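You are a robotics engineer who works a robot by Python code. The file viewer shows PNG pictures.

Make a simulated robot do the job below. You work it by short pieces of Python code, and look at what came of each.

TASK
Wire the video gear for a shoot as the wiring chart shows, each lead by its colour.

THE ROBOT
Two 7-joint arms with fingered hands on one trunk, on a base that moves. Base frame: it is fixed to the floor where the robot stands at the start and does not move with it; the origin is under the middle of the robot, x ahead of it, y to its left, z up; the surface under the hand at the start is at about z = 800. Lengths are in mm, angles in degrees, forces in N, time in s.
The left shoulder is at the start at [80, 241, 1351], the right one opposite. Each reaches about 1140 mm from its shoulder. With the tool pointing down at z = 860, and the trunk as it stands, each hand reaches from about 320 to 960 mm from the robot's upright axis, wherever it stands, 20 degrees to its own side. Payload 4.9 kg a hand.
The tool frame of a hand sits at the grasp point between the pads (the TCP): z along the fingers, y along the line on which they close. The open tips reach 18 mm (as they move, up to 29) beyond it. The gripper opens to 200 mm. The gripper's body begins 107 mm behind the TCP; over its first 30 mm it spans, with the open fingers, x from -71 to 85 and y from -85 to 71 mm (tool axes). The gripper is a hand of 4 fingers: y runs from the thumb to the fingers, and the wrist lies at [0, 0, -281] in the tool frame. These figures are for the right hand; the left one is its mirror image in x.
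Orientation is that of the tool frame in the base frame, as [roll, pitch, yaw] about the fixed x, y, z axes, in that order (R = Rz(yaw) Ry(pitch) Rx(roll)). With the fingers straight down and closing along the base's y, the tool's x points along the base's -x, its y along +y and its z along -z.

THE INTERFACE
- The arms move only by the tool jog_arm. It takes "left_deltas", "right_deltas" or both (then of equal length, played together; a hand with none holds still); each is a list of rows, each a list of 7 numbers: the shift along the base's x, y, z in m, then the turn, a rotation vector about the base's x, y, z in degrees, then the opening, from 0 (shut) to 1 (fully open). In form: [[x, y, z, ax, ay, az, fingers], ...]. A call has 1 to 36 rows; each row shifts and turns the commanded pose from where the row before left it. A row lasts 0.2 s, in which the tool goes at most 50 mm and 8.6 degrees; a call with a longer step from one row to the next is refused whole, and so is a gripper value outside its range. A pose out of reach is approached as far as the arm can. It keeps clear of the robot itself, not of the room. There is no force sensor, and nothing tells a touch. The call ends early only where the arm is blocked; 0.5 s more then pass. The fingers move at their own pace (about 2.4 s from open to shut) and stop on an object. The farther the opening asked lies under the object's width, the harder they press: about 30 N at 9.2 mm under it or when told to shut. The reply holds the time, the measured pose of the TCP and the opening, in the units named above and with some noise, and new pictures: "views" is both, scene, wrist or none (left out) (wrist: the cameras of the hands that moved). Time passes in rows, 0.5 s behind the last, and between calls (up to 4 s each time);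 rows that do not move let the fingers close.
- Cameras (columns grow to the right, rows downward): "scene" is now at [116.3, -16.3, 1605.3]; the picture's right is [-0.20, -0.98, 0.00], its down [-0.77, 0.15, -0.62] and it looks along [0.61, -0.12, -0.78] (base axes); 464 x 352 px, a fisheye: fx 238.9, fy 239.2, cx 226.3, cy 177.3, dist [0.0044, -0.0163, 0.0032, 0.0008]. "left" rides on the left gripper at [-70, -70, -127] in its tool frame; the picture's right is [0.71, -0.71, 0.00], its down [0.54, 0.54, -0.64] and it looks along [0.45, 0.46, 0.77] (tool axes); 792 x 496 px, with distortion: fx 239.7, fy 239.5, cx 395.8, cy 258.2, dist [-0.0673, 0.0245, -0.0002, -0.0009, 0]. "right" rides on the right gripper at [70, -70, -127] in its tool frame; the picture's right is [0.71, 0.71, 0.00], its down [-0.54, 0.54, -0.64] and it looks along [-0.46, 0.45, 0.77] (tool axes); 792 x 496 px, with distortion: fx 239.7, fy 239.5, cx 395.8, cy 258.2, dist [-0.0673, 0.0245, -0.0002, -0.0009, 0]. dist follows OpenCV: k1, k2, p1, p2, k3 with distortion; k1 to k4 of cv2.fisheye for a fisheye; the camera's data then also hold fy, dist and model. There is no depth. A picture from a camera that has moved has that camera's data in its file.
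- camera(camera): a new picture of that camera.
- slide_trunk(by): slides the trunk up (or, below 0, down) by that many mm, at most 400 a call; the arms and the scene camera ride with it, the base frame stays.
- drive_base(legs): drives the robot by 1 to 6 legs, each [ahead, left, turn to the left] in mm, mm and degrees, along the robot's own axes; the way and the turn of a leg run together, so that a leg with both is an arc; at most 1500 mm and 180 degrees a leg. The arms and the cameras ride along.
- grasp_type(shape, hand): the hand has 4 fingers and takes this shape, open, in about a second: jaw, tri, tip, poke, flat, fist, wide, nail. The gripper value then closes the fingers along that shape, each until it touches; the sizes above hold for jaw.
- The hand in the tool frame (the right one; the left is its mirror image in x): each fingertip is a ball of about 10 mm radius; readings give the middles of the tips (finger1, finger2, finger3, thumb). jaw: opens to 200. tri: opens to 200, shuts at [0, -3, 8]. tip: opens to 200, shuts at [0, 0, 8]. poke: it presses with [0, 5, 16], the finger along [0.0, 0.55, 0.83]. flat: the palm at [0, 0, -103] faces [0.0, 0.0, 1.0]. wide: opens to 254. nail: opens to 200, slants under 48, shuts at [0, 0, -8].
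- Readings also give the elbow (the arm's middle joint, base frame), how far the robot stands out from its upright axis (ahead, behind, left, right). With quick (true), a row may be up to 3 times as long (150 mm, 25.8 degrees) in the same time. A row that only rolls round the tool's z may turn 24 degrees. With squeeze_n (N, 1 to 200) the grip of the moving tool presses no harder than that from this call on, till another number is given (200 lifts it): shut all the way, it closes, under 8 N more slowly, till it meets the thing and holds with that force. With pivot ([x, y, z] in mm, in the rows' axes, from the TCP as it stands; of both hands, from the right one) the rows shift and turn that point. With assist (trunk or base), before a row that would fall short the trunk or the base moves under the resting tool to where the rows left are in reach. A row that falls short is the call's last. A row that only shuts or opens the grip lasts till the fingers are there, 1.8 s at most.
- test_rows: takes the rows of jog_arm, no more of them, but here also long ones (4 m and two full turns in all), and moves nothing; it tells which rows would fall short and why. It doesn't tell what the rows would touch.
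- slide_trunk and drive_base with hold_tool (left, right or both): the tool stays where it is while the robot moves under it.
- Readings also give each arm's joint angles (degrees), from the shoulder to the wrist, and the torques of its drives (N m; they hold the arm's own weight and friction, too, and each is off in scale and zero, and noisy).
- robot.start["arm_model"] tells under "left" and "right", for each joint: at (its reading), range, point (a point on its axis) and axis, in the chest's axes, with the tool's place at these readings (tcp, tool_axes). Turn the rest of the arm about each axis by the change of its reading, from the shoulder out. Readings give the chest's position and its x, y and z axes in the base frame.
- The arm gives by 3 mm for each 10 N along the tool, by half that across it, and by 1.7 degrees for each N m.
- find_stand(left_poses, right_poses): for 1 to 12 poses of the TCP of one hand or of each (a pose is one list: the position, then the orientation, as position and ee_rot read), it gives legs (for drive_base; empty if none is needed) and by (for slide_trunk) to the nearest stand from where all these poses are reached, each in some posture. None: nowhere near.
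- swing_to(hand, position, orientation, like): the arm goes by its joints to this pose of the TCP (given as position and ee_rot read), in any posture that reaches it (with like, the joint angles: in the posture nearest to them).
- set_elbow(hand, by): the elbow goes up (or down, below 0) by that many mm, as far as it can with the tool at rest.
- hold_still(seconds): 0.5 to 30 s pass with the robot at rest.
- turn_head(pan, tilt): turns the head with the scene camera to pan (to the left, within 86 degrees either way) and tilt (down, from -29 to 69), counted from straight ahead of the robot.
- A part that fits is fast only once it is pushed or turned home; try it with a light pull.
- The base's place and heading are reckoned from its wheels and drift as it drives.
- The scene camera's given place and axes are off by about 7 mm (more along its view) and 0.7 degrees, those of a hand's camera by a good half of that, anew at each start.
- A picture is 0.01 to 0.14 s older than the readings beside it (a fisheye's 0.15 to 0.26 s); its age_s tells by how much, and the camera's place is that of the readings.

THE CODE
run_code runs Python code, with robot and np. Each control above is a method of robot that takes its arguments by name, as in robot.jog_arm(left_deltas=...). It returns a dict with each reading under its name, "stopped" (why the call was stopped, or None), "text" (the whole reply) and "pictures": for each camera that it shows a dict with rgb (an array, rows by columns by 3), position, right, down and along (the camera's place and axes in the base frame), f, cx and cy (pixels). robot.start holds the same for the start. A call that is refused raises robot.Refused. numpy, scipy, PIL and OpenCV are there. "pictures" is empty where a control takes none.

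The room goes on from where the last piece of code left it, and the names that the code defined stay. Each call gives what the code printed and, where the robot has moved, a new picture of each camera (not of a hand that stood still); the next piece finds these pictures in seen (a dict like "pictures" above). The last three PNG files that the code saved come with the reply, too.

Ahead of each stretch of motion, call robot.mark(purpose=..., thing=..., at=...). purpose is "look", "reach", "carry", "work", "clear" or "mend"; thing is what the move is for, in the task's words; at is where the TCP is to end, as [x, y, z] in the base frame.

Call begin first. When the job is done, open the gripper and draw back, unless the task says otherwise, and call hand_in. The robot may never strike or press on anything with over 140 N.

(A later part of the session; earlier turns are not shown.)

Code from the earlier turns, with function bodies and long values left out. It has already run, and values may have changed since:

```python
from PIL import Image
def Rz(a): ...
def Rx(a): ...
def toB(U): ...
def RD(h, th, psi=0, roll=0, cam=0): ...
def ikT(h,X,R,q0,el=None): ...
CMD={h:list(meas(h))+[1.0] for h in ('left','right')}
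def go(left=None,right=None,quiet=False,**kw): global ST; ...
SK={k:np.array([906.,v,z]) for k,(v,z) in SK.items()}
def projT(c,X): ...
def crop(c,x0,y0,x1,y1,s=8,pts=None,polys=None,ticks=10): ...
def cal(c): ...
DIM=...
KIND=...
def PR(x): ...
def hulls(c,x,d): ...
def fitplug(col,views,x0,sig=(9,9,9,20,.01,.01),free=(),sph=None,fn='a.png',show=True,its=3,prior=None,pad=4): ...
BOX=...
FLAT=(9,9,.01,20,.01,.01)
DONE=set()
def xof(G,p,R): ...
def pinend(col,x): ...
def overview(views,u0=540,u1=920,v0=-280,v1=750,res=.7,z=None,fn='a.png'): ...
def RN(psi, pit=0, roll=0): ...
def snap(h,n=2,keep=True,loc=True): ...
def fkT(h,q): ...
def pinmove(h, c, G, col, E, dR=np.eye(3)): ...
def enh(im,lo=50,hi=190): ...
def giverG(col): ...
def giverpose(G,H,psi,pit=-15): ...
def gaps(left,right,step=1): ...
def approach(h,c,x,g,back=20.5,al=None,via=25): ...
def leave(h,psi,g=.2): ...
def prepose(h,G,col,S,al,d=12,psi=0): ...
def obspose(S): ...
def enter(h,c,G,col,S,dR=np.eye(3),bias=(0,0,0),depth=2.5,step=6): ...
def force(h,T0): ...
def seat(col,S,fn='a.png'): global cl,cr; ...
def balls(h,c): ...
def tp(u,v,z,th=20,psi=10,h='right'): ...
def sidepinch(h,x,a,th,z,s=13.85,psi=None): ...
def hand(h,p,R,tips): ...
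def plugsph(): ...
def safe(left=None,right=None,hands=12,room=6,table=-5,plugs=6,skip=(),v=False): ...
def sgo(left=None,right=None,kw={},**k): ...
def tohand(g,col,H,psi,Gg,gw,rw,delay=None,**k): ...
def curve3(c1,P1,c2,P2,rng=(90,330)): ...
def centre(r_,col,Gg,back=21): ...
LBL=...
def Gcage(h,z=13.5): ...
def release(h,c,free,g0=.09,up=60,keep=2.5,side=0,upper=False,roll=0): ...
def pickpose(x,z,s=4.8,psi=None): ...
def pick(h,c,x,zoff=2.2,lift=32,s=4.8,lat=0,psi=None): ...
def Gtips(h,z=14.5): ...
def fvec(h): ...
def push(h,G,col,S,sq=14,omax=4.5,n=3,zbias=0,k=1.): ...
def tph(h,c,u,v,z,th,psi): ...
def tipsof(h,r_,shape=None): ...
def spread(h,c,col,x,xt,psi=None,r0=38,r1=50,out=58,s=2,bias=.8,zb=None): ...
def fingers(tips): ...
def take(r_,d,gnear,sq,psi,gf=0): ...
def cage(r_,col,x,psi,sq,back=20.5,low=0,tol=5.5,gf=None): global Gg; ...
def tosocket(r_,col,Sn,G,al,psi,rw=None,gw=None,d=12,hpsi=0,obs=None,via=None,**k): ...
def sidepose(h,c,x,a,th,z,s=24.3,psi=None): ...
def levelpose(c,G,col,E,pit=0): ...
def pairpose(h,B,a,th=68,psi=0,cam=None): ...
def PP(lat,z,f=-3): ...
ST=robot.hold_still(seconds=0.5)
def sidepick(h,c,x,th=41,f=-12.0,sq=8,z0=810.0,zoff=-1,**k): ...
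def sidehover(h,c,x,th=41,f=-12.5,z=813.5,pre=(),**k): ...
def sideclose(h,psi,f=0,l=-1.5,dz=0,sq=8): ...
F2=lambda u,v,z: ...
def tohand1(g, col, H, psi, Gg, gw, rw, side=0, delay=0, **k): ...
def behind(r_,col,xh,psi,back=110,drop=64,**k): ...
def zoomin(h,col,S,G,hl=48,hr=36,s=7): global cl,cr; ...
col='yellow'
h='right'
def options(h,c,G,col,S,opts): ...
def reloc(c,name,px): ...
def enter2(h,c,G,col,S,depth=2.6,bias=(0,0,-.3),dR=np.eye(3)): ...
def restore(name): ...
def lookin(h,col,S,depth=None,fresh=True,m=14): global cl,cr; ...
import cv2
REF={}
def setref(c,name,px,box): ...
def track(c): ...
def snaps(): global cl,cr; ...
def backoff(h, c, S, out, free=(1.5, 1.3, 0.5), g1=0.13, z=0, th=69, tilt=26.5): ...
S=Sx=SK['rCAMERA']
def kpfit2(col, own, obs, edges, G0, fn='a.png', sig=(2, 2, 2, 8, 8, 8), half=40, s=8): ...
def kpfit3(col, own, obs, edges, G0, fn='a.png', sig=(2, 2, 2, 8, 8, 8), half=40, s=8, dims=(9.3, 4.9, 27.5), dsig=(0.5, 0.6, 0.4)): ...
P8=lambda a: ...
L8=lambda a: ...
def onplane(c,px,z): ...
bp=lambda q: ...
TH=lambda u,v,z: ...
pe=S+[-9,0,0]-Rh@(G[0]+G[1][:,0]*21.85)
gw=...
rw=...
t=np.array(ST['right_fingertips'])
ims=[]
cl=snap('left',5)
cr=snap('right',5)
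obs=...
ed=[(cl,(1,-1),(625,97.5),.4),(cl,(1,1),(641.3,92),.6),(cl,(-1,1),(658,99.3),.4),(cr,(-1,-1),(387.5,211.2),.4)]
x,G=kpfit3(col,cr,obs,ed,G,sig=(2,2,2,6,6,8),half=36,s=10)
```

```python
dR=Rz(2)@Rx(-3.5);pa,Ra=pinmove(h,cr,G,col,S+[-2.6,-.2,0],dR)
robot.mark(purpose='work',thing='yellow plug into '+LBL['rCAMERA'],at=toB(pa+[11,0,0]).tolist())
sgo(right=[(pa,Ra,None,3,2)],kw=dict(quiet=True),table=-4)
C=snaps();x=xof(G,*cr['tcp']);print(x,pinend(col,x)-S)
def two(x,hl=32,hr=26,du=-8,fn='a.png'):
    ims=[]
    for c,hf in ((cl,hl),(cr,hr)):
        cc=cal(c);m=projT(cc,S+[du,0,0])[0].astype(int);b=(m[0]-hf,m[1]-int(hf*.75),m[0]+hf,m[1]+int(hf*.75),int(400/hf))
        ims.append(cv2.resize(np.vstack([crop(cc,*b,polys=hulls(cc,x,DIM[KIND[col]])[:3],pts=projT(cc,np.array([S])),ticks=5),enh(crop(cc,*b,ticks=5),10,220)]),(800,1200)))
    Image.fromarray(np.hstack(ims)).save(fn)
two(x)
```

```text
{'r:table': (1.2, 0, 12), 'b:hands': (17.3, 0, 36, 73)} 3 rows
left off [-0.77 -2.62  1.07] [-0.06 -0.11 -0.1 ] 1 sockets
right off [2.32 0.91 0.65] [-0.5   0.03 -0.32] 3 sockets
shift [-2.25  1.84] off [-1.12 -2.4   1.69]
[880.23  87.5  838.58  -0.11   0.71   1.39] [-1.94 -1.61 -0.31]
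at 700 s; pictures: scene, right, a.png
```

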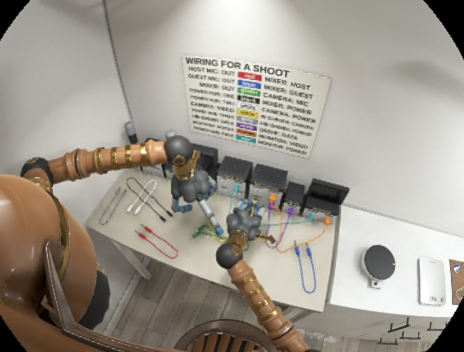

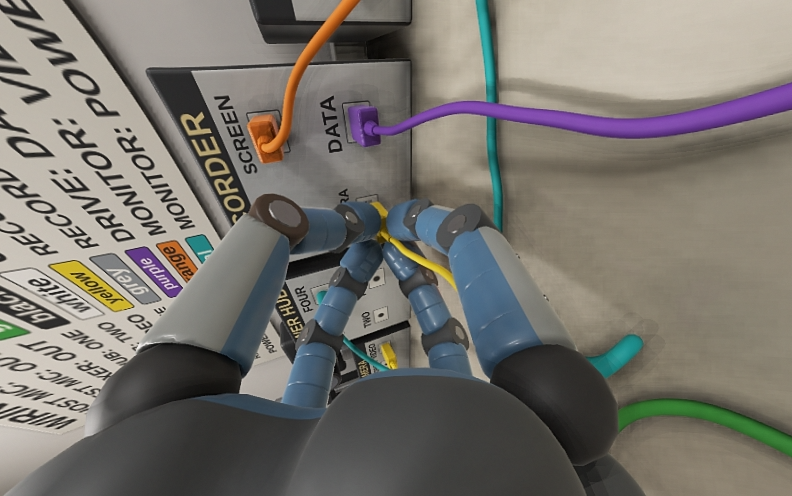

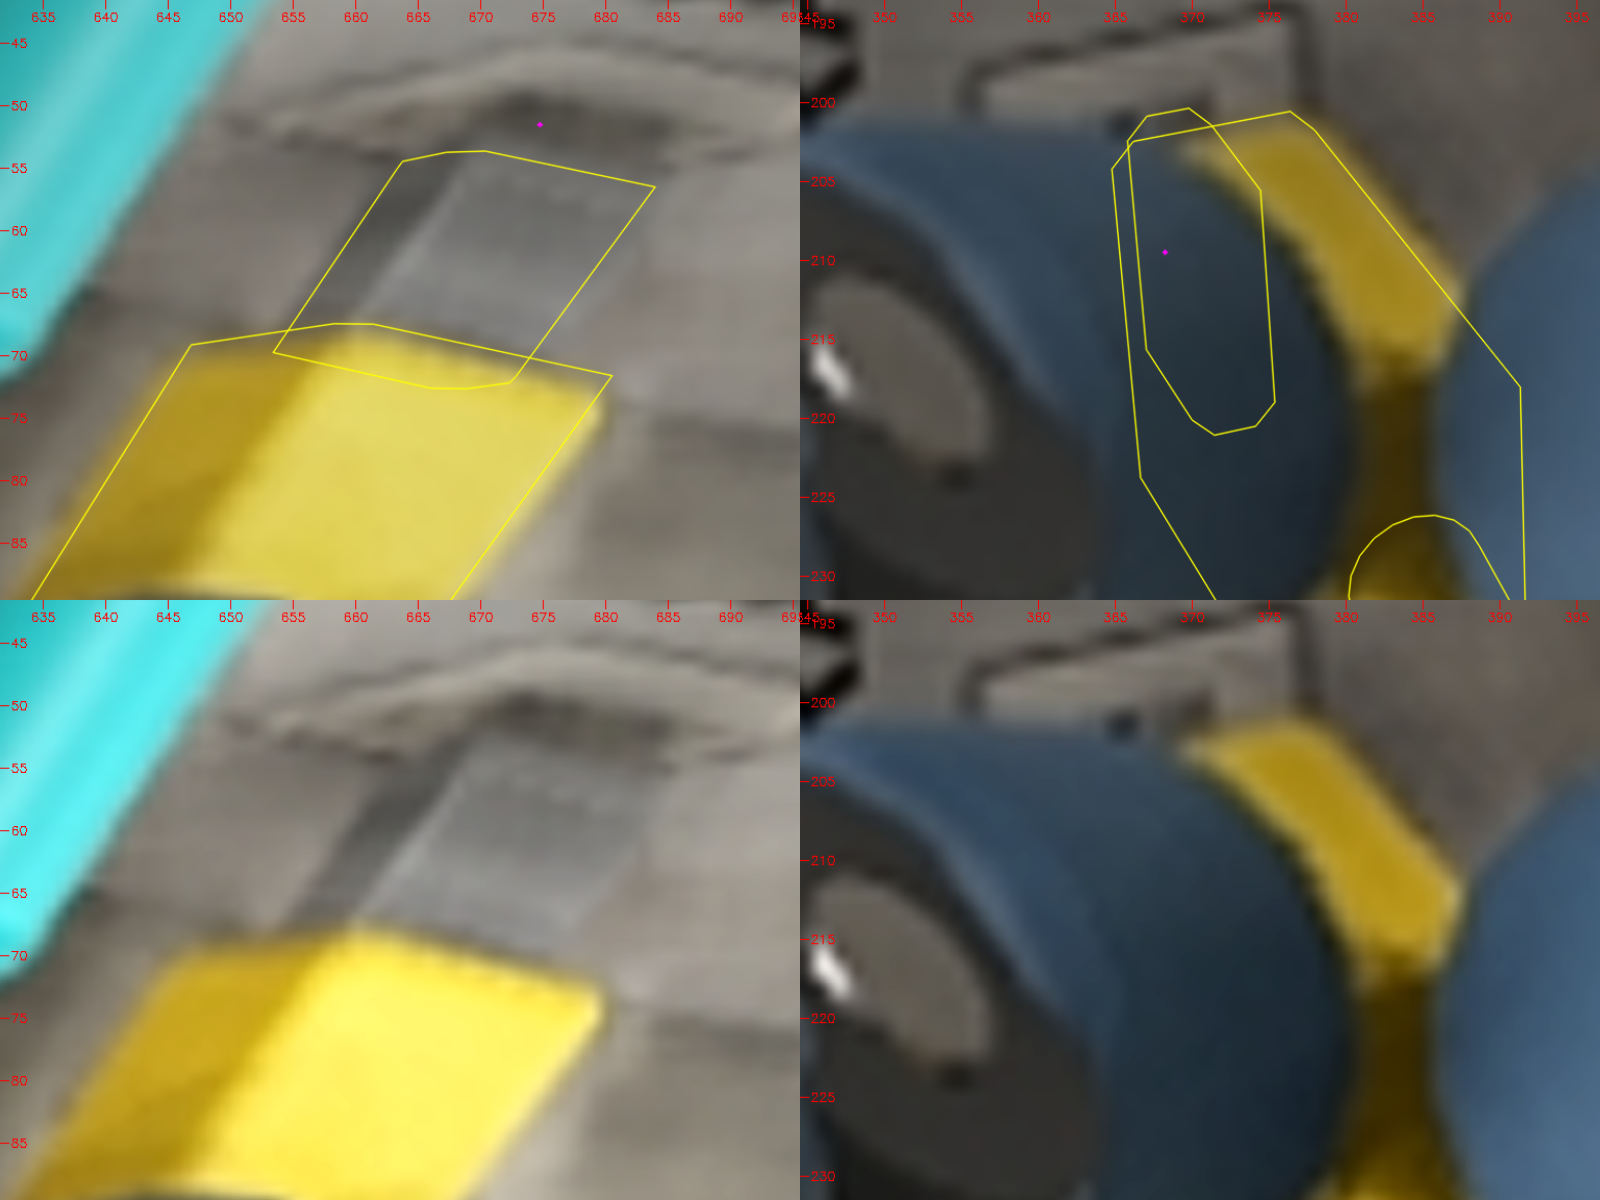

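```python
p,R,_=CMD[h]
go(right=[(p+[.2,1.5,.7],R,None,3)],quiet=True)
C=snaps();x=xof(G,*cr['tcp']);print(x,pinend(col,x)-S,fvec(h).round(1));two(x)
```

```text
left off [-0.84 -2.59  1.15] [-0.06 -0.11 -0.1 ] 1 sockets
right off [ 2.22  1.65 -0.2 ] [-0.43  0.01 -0.32] 3 sockets
shift [-2.14  1.78] off [-1.15 -2.35  1.71]
[880.33  89.75 838.44  -0.11   0.73   1.47] [-1.84  0.65 -0.44] [-2.5 -2.3 -1. ]
at 701 s; pictures: scene, a.png
```

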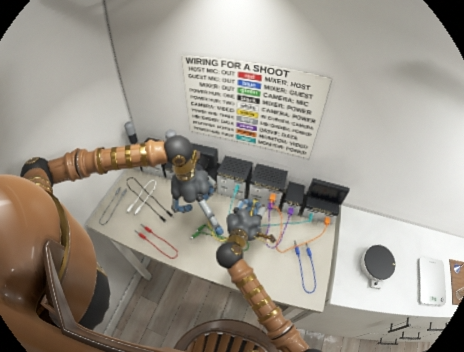

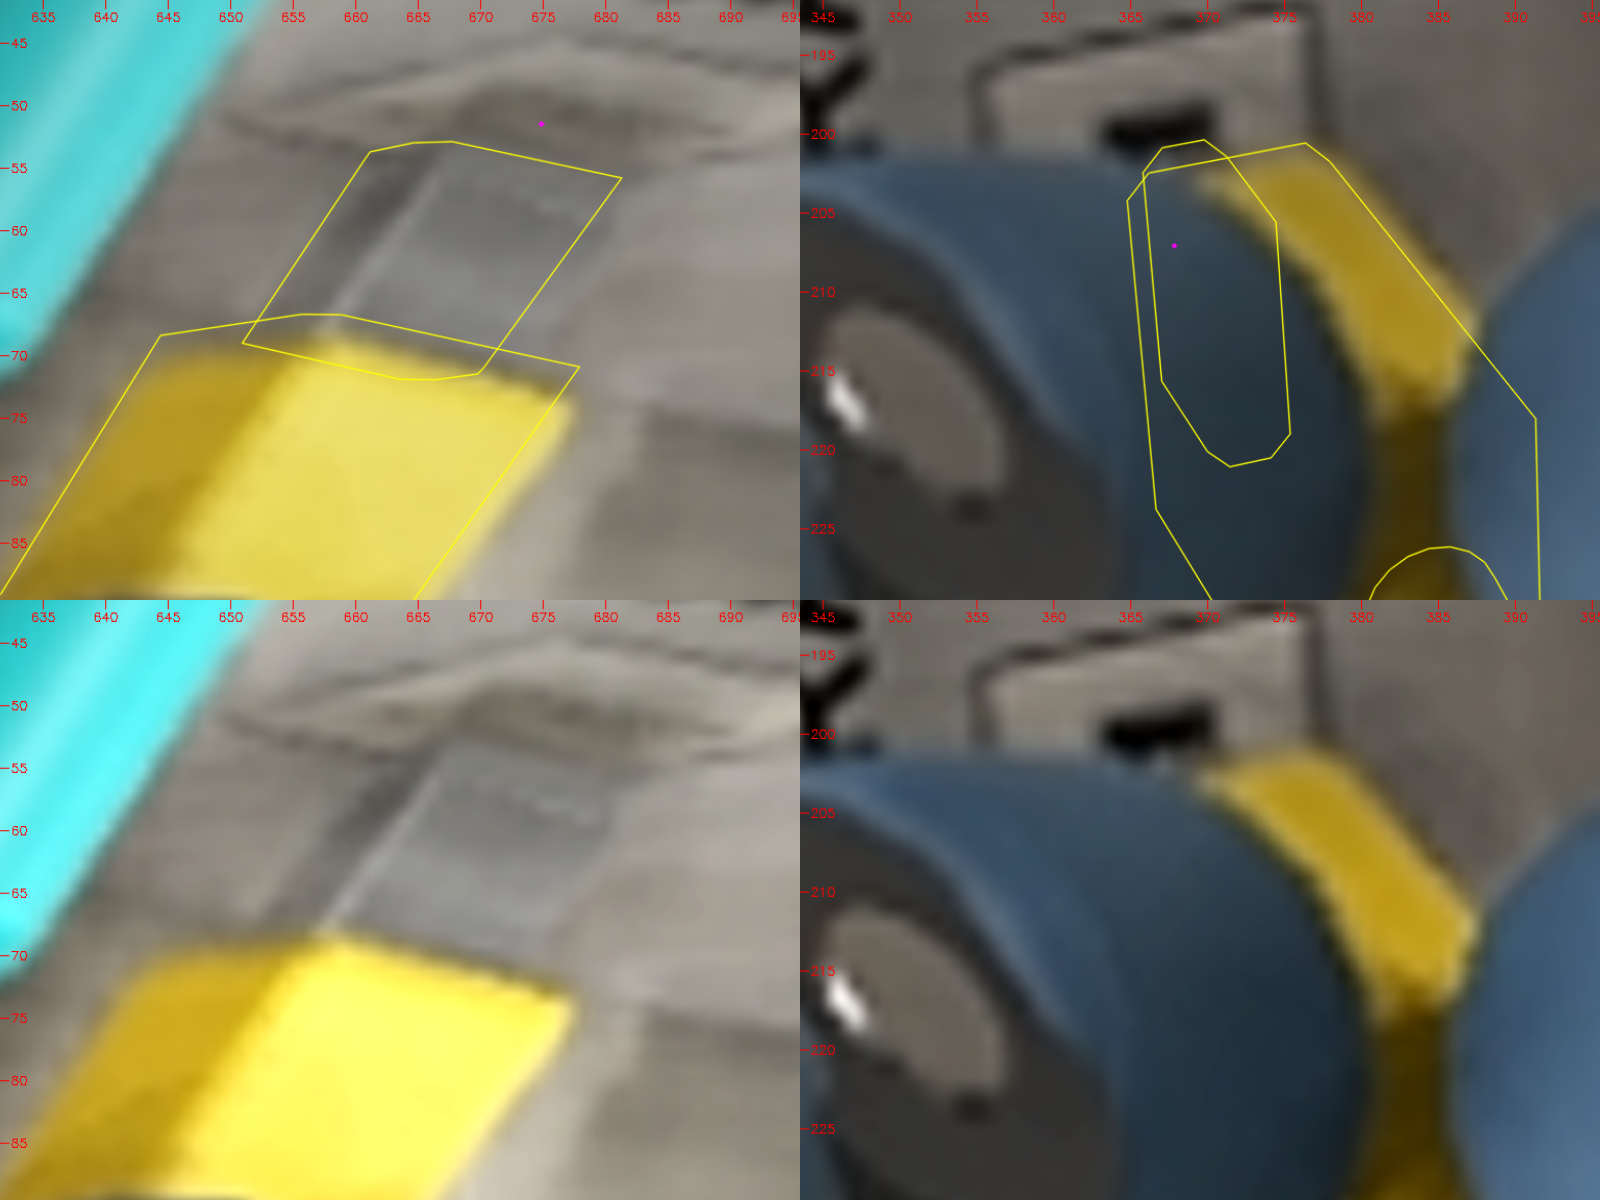

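```python
p,R,_=CMD[h]
go(right=[(p+[.8,-.6,.9],R,None,1.2),(p+[4.6,-1.1,1.1],R,None,1.6)],quiet=True)
C=snaps();x=xof(G,*cr['tcp']);t=np.array(ST['right_fingertips']);print(x,pinend(col,x)-S,fvec(h).round(1),np.hypot(t[:,0],t[:,1]),t[:,2]);two(x)
```

```text
left off [-1.07 -2.38  1.16] [-0.09 -0.15 -0.1 ] 1 sockets
right off [1.52 3.13 0.17] [-0.39  0.09 -0.31] 3 sockets
shift [-1.99  1.54] off [-1.29 -2.21  1.64]
[884.23  90.13 839.87  -0.1    0.66   1.5 ] [2.06 1.03 0.97] [-3.   0.8 -3.7] [14.8  10.72 14.9  17.2 ] [7.  5.6 7.1 6.7]
at 702 s; pictures: scene, right, a.png
```

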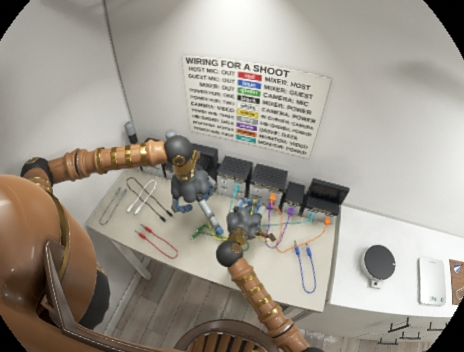

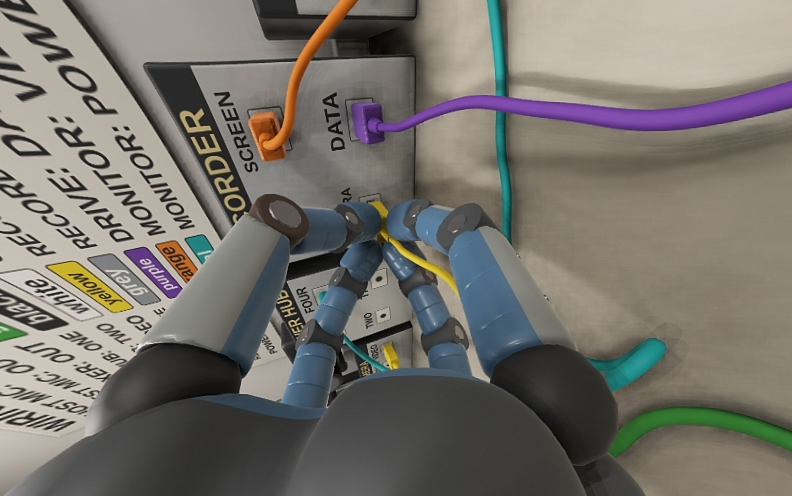

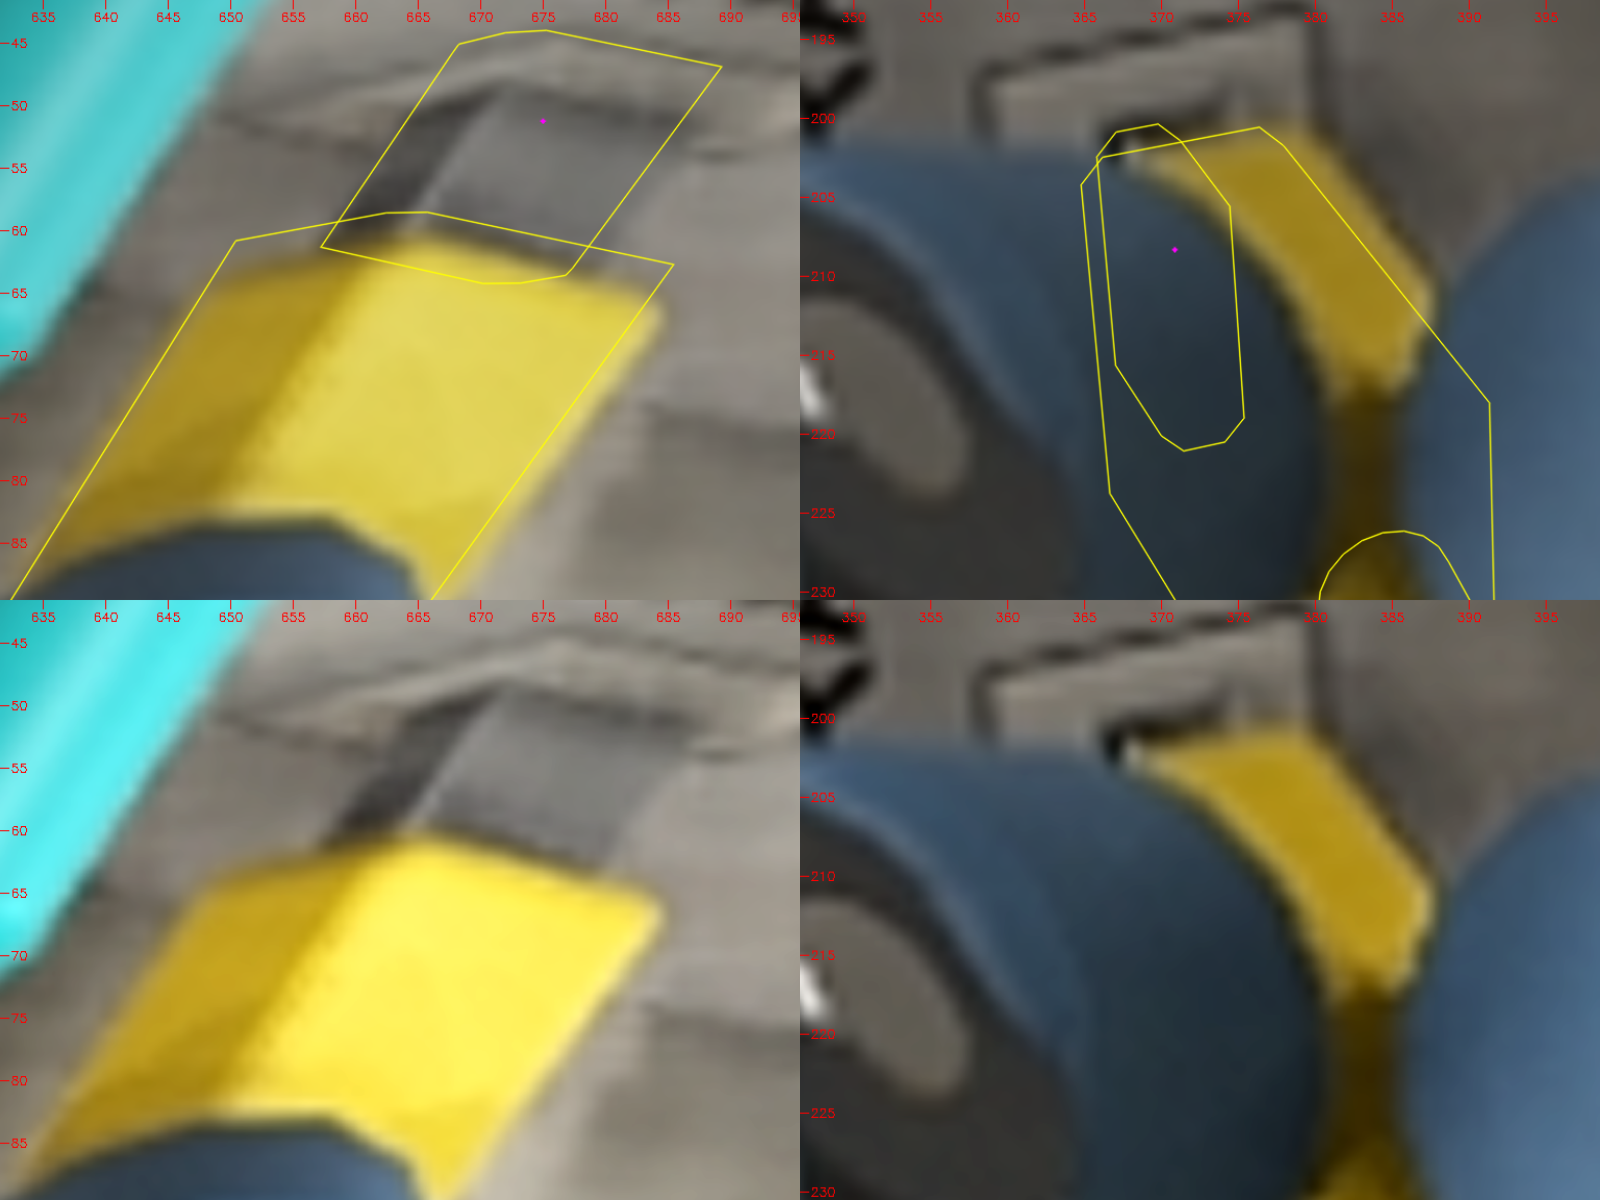

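```python
p,R,_=CMD[h]
go(right=[(p+[5.5,-2.8,.2],R,None,1.6)],quiet=True)
C=snaps();x=xof(G,*cr['tcp']);t=np.array(ST['right_fingertips']);print(x,pinend(col,x)-S,fvec(h).round(1),np.hypot(t[:,0],t[:,1]),t[:,2]);two(x)
```

```text
left off [-1.18 -2.15  1.09] [-0.11 -0.13 -0.13] 1 sockets
right off [-1.99  4.9  -0.01] [-0.3   0.    0.08] 3 sockets
shift [-1.75  1.17] off [-1.32 -2.03  1.66]
[886.25  89.28 839.92   0.28   0.74   1.59] [4.08 0.33 1.05] [-14.1  -2.2  -2.1] [14.23  9.93 15.72 16.1 ] [7.4 5.8 7.  6. ]
at 703 s; pictures: scene, a.png
```

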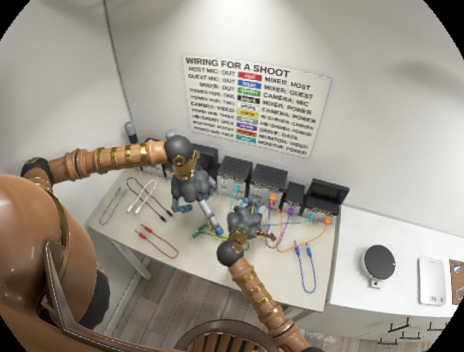

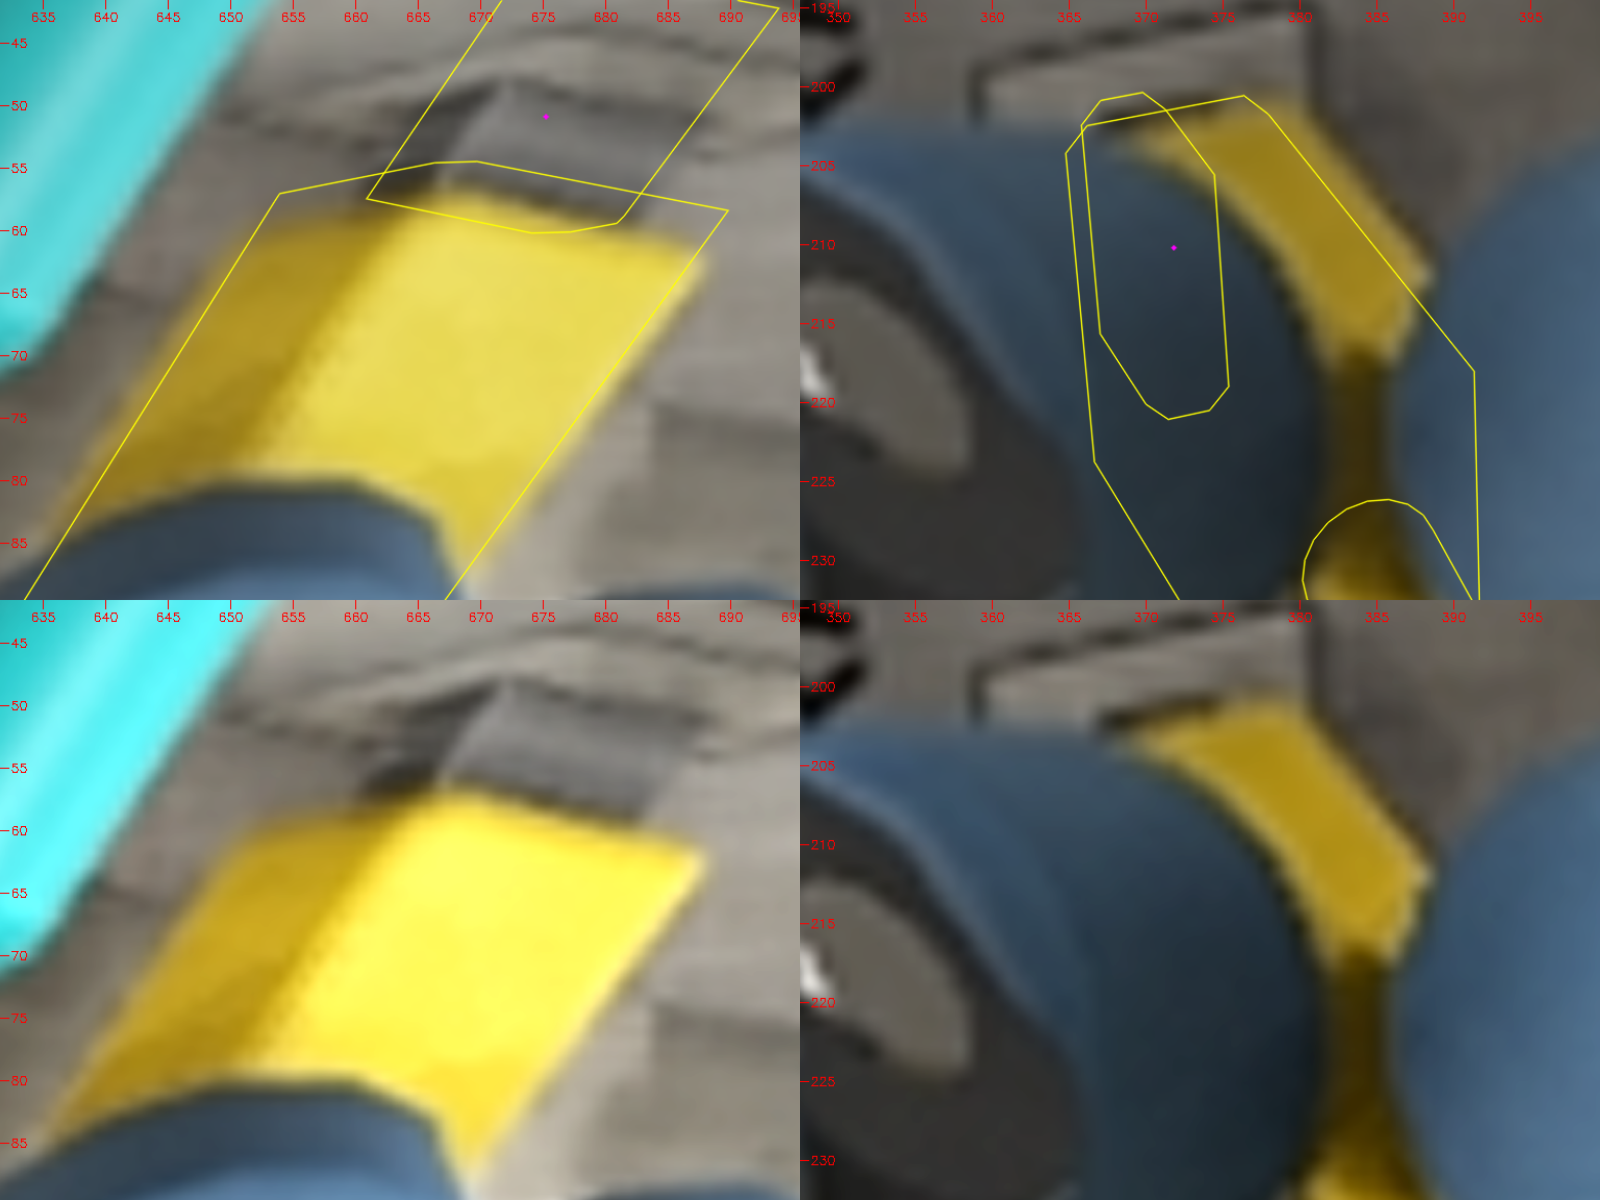

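```python
p,R,_=CMD[h]
go(right=[(p+[7.5,-1.8,-.3],R,None,1.8)],quiet=True)
C=snaps();x=xof(G,*cr['tcp']);t=np.array(ST['right_fingertips']);print(x,pinend(col,x)-S,fvec(h).round(1),np.hypot(t[:,0],t[:,1]),t[:,2]);two(np.r_[S-[13.85,0,0],0,0,0])
```

```text
left off [-1.18 -2.29  1.19] [-0.11 -0.14 -0.13] 1 sockets
right off [-4.23  6.75 -0.45] [-0.23 -0.08  0.21] 3 sockets
shift [-2.05  0.99] off [-1.43 -2.04  1.88]
[891.53  89.4  839.22   0.41   0.82   1.66] [9.35 0.49 0.37] [-22.3  -1.9  -1.5] [14.23  9.93 15.72 16.1 ] [7.4 5.8 7.  6. ]
at 705 s; pictures: scene, right, a.png
```

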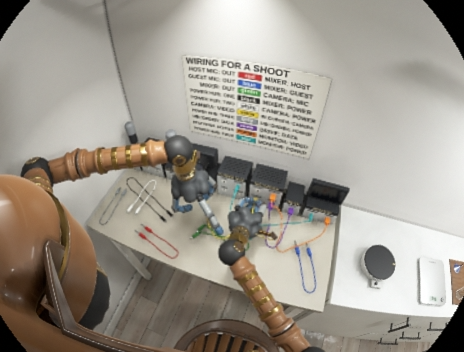

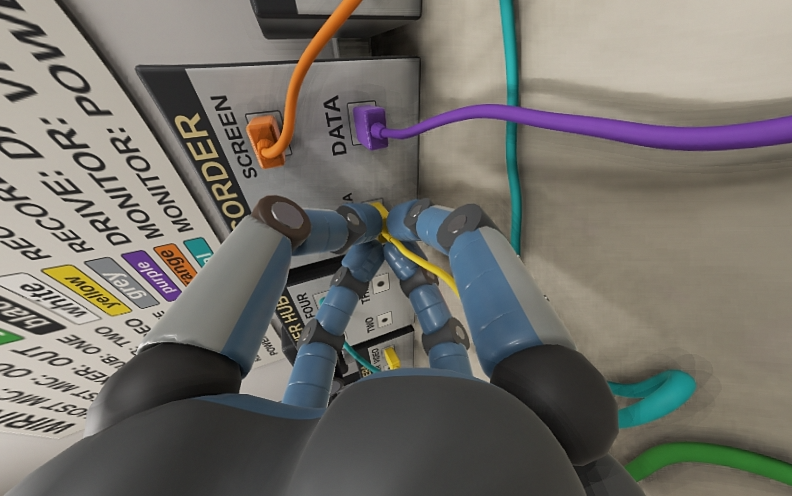

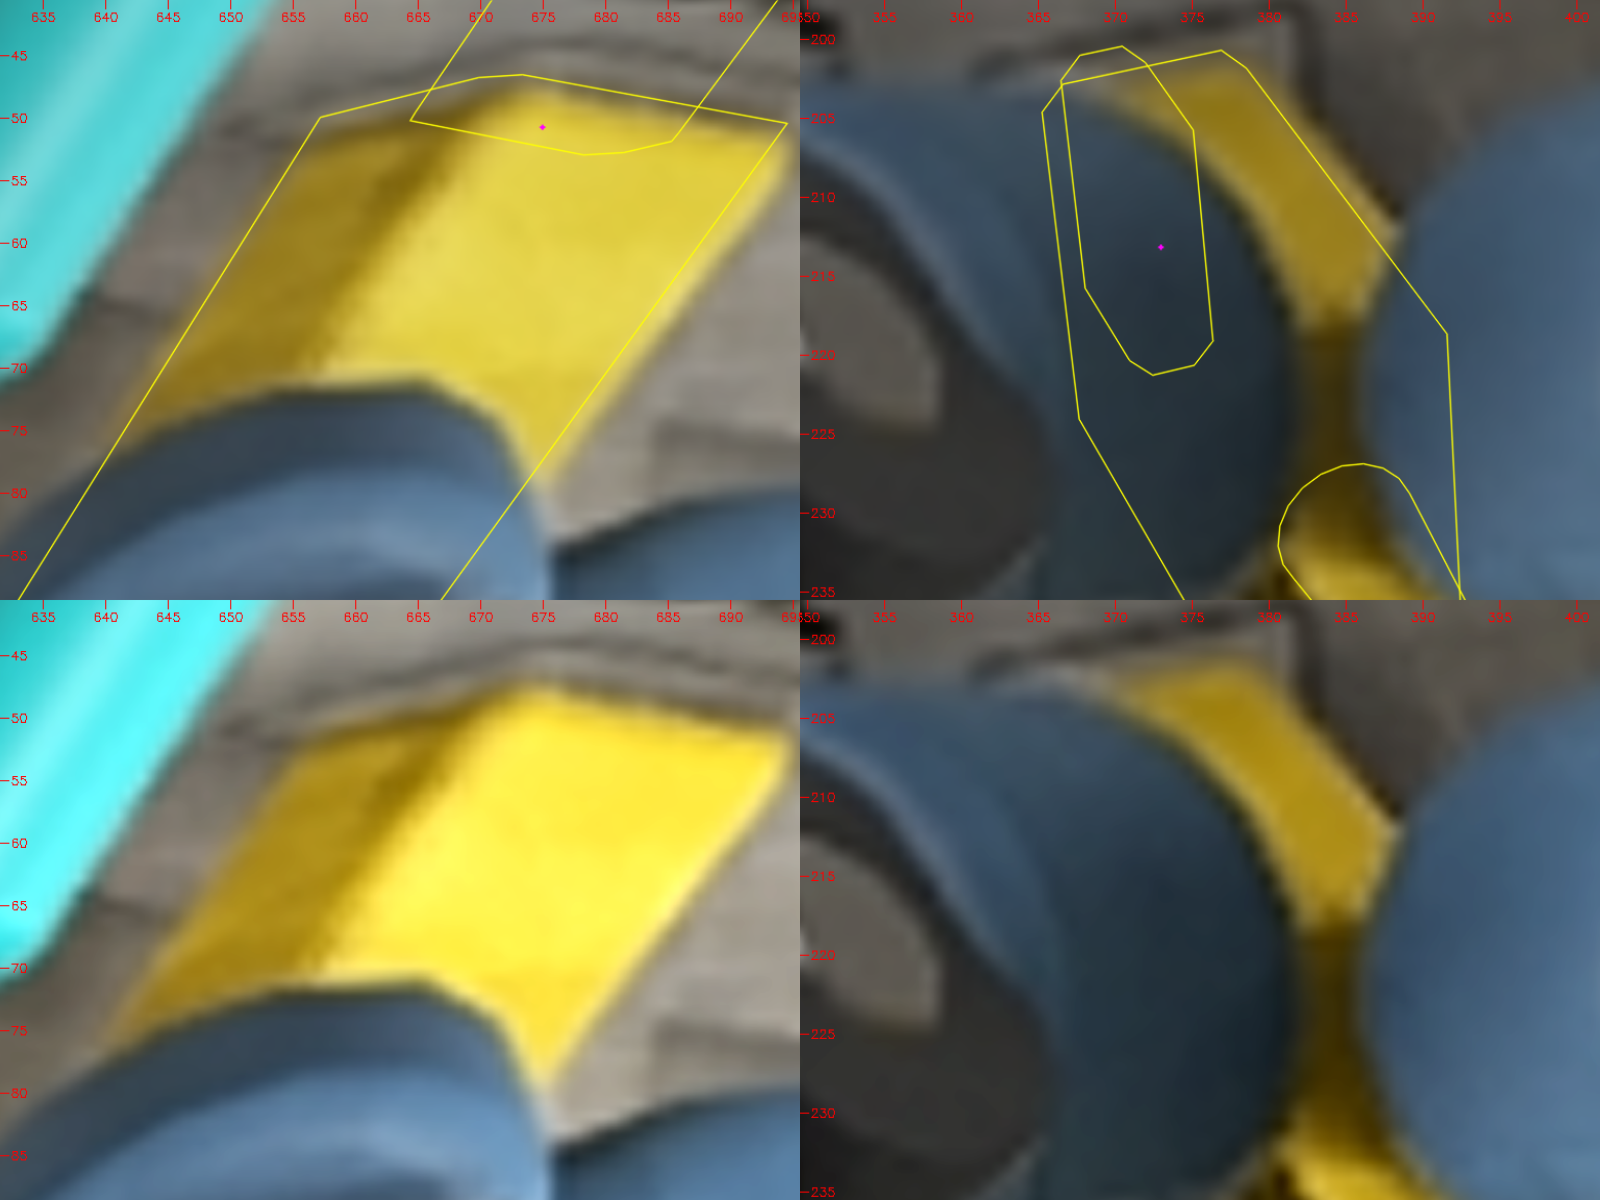

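```python
cs=snap('scene',loc=False)
Image.fromarray(cs['rgb'][150:320,90:350]).resize((1300,850),Image.LANCZOS).save('c.png')
print({k:np.round(v_,1).tolist() for k,v_ in SK.items()})
print({k:np.round(v_).tolist() for k,v_ in BOX.items()})
```

```text
{'hmic': [905.5, 690.6, 839.6], 'mHOST': [905.3, 611.0, 839.5], 'mGUEST': [905.2, 551.3, 839.5], 'mPOWER': [905.2, 610.8, 894.5], 'mOUT': [905.1, 551.1, 894.4], 'gmic': [905.0, 471.5, 839.4], 'cMIC': [904.8, 394.7, 839.3], 'cPOWER': [904.7, 346.8, 839.3], 'cVIDEO': [904.6, 299.0, 839.2], 'ONE': [904.3, 226.9, 894.2], 'FOUR': [904.2, 166.9, 894.2], 'TWO': [904.4, 226.9, 839.2], 'THREE': [904.3, 167.0, 839.2], 'rPOWER': [904.0, 88.9, 894.1], 'rSCREEN': [903.9, 24.9, 894.0], 'rCAMERA': [904.0, 89.1, 839.2], 'rDATA': [903.9, 24.9, 838.9], 'drive': [903.7, -58.2, 838.9], 'moPOWER': [903.5, -143.3, 838.9], 'moVIDEO': [903.3, -213.5, 838.9]}
{'table': [540.0, 1010.0, -270.0, 740.0, 700.0, 802.0], 'wall': [-500, 1100, 750, 900, 0, 2500], 'back': [1000, 1100, -900, 900, 0, 2500], 'hmic': [904.0, 1000.0, 655.0, 724.0, 800.0, 886.0], 'mixer': [904.0, 1000.0, 519.0, 643.0, 800.0, 941.0], 'gmic': [904.0, 1000.0, 437.0, 505.0, 800.0, 886.0], 'cam': [904.0, 1000.0, 273.0, 420.0, 800.0, 886.0], 'hub': [904.0, 1000.0, 135.0, 259.0, 800.0, 941.0], 'rec': [904.0, 1000.0, -6.0, 122.0, 800.0, 941.0], 'drive': [904.0, 1000.0, -91.0, -23.0, 800.0, 886.0], 'mon': [904.0, 1000.0, -246.0, -107.0, 800.0, 886.0], 'mic1': [925, 970, 670, 712, 886, 1075], 'mic2': [925, 970, 451, 493, 886, 1075], 'cambody': [940, 1000, 288, 406, 886, 990], 'lens': [903, 945, 321, 373, 910, 965], 'screen': [945, 1000, -250, -103, 886, 995], 'cab': [570, 1050, -1500, -285, 0, 812], 'kettle': [660, 890, -580, -395, 800, 900]}
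at 705 s; pictures: c.png
```

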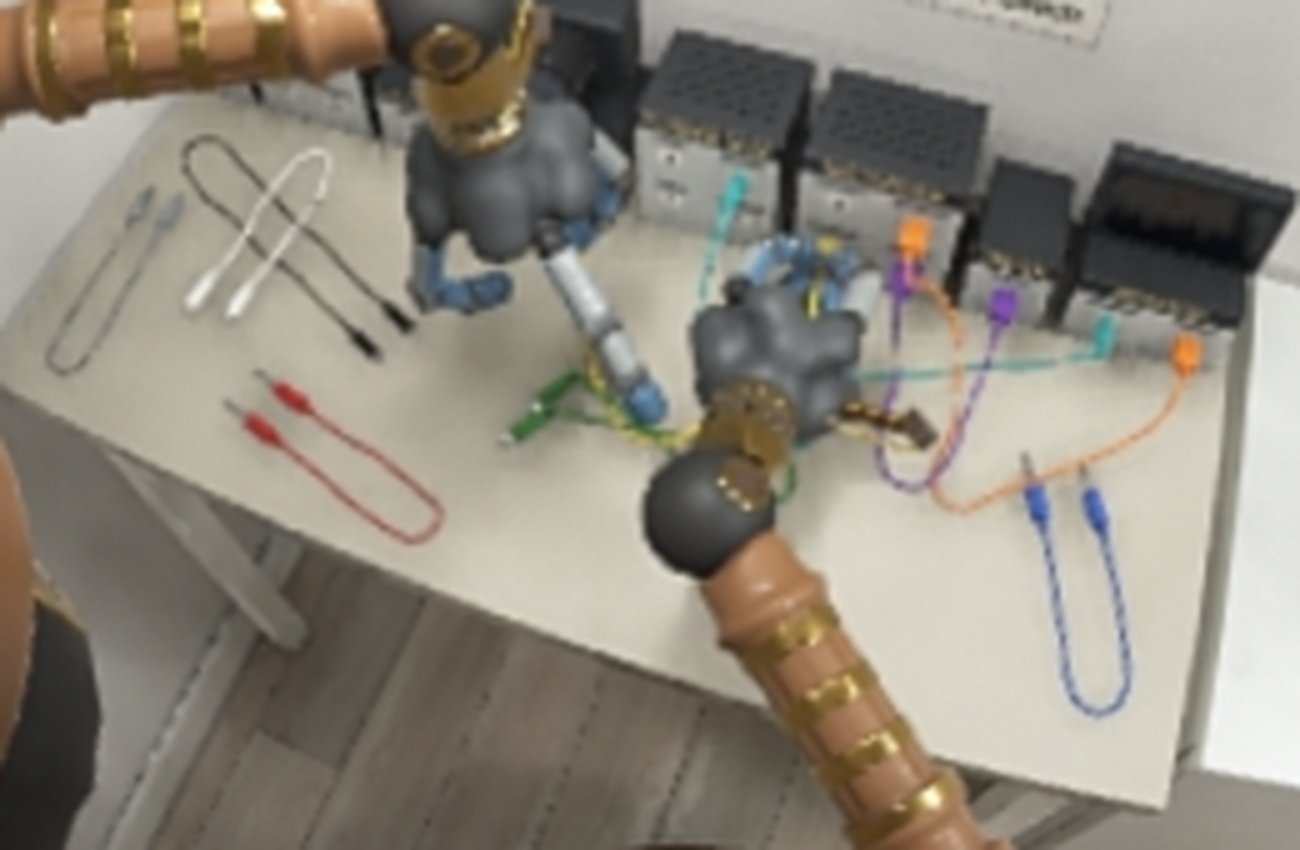

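```python
p,R,_=CMD[h];w=[(p+[2,-.7,0],R,0,2)]+release(h,cr,(1.6,1.8,.3),g0=.1,keep=.5,up=75)
robot.mark(purpose='clear',thing='yellow plug, seated',at=toB(w[-1][0]).tolist())
sgo(right=w,table=-5,room=0,plugs=-3,hands=6,kw=dict(quiet=True))
DONE.add('rCAMERA');EXCL=set();REF.clear();seat(col,S)
```

```text
{'r:table': (0.8, 4, 12), 'r:rec': (10.8, 1, 36), 'r:plugs': (7.0, 1, 66), 'b:hands': (-0.3, 10, 36, 77)} 13 rows
Traceback (most recent call last):
  File "code416", line 3, in <module>
    sgo(right=w,table=-5,room=0,plugs=-3,hands=6,kw=dict(quiet=True))
    ~~~^^^^^^^^^^^^^^^^^^^^^^^^^^^^^^^^^^^^^^^^^^^^^^^^^^^^^^^^^^^^^^
  File "code151", line 35, in sgo
    safe(left,right,**k);return go(left=left,right=right,**kw)
    ~~~~^^^^^^^^^^^^^^^^
  File "code151", line 33, in safe
    if bad: raise RuntimeError(str(bad))
            ^^^^^^^^^^^^^^^^^^^^^^^^^^^^
RuntimeError: {('b', 'hands'): (-0.3, 10, 36, 77)}
at 705 s; pictures: scene
```

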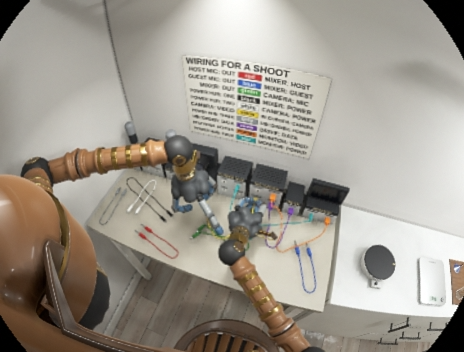

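```python
am=robot.start['arm_model'];print([np.round(j['range']) for j in am['left']['joints']] if 'joints' in am['left'] else am['left'].keys())
q=np.array(ST['right_joint angles']);el=ST['right_elbow'][2]
for v_ in (150,227,299,347,395):
    R_=RD('right',67,0,0,90);q,e,pts=ikT('right',np.array([866,v_,842.]),R_,q,el);print(v_,q.round(),round(e,2),np.round(pts).tolist() if v_==347 else '')
```

```text
dict_keys(['at', 'range', 'point', 'axis', 'slides', 'tcp', 'tool_axes'])
150 [-37.   9. -19.  93. -54. -64. -71.] 0.02 
227 [-56.  17.  -2.  82. -59. -64. -67.] 0.04 
299 [-61.  25.   1.  69. -62. -65. -61.] 0.12 
347 [-63.  32.   0.  58. -64. -65. -56.] 0.25 [[290.0, -260.0, 1461.0], [290.0, -260.0, 1351.0], [323.0, -197.0, 1237.0], [417.0, -19.0, 994.0], [478.0, 98.0, 952.0], [607.0, 347.0, 952.0], [672.0, 347.0, 924.0]]
395 [-65.  41.   0.  43. -67. -64. -50.] 0.59
at 705 s; pictures: none, as the robot has not moved
```

```python
print(np.round(am['left']['range']).tolist())
xw=np.array([697,543,807.2,180,0,0.]);ph,Rk=pickpose(xw,838)
wl=[((742,320,945),RN(-118),None,14),((720,380,955),RN(-60),None,30),((705,440,950),RN(20),.15,30),((695,495,930),RN(100),None,30),((689,538,870),RN(168),.11,30),(ph,Rk,None,16)]
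p,R,_=CMD[h];w=[(p+[2,-.7,0],R,0,2)]+release(h,cr,(1.6,1.8,.3),g0=.1,keep=.5,up=75)
safe(left=wl,right=w,table=-5,room=0,plugs=-3,hands=6,v=True)
robot.mark(purpose='clear',thing='yellow plug, seated',at=toB(w[-1][0]).tolist())
go(left=wl[:2],right=w,quiet=True);DONE.add('rCAMERA');EXCL=set();REF.clear()
cr=snap('right');Image.fromarray(cr['rgb'][60:330,220:560]).resize((1360,1080),Image.LANCZOS).save('a.png')
```

```text
[[-107.0, 107.0], [-66.0, 124.0], [-147.0, 147.0], [2.0, 147.0], [-164.0, 164.0], [-115.0, 115.0], [-172.0, 172.0]]
{'r:table': (0.8, 4, 12), 'r:rec': (10.8, 1, 36), 'r:plugs': (7.0, 1, 66)} 43 rows
left [  72.   76. -111.  111.   68.  -92. -157.    0.] [ 95.  77. -98. 125.  74. -76. 112.   0.]
right [ -8.   2. -47.  99. -54. -78. -83.   0.] [ -5.   4. -45. 115. -45. -60. -71.   0.]
right off [0.96 1.65 2.89] [ 0.11  0.12 -0.11] 5 sockets
at 708 s; pictures: scene, right, left, a.png
```

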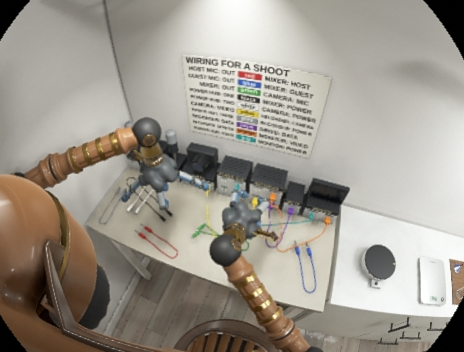

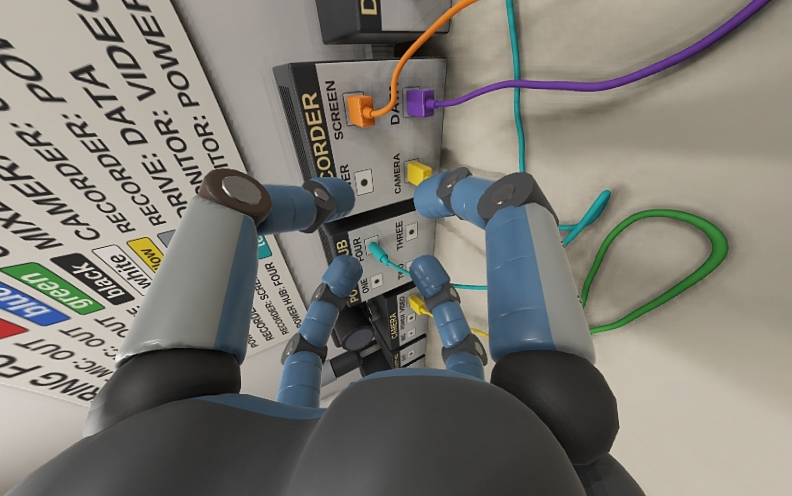

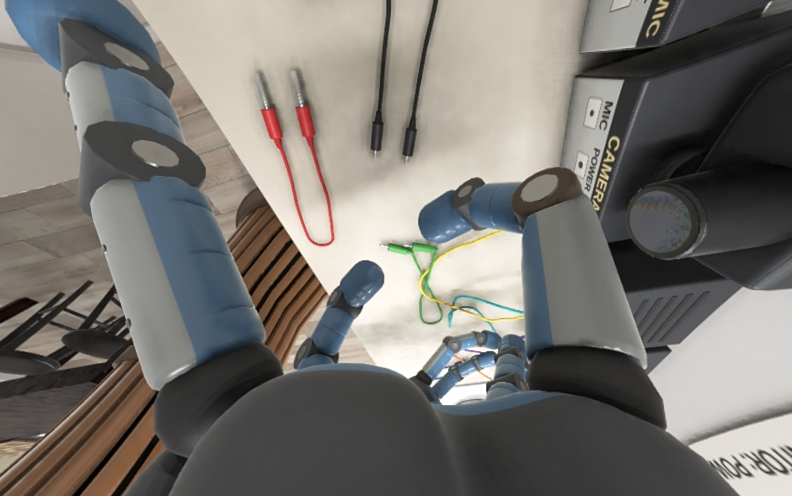

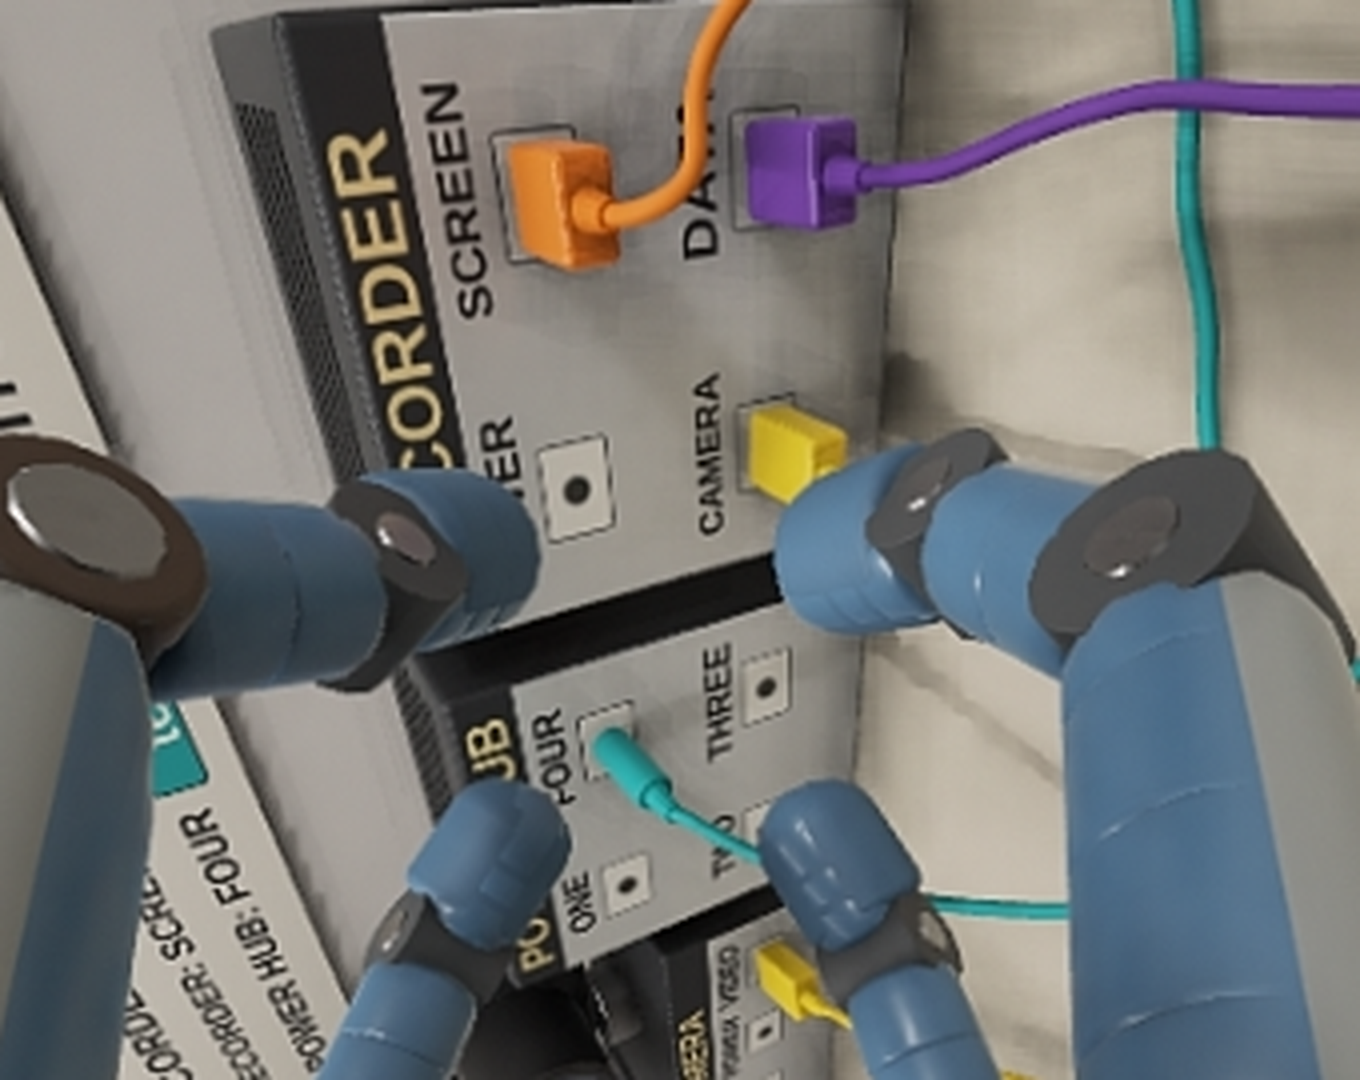

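```python
col='white';robot.mark(purpose='reach',thing='white plug',at=toB(pickpose(xw,801.7)[0]).tolist())
sgo(left=wl[2:]);cl=snap('left',3)
xa=fitplug(col,[cl],xw,sig=FLAT,fn='a.png');xb=fitplug(col,[cl],[692,583,807.2,180,0,0],sig=FLAT,fn='b.png');print(xa,xb)
overview([cl],u0=560,u1=900,v0=380,v1=740,res=.33,fn='c.png');
```

```text
{} 32 rows
left pos [687.53 543.4  838.8 ] err [-0.42  0.4   0.8 ] rot [-0.1 -0.   0.1] gap 22.3 q [100.6  54.5 -95.5 111.3  54.9 -97.7 100.4] el [ 274.34  581.06 1089.9 ]
no sockets
left off [-0.12  0.36  0.22] [-0.14 -0.01  0.06] 0 sockets
[699.91 544.34 807.2  176.59  -0.    -0.  ] [694.37 584.25 807.2  174.95   0.     0.  ]
at 714 s; pictures: scene, left, a.png, b.png, c.png
```

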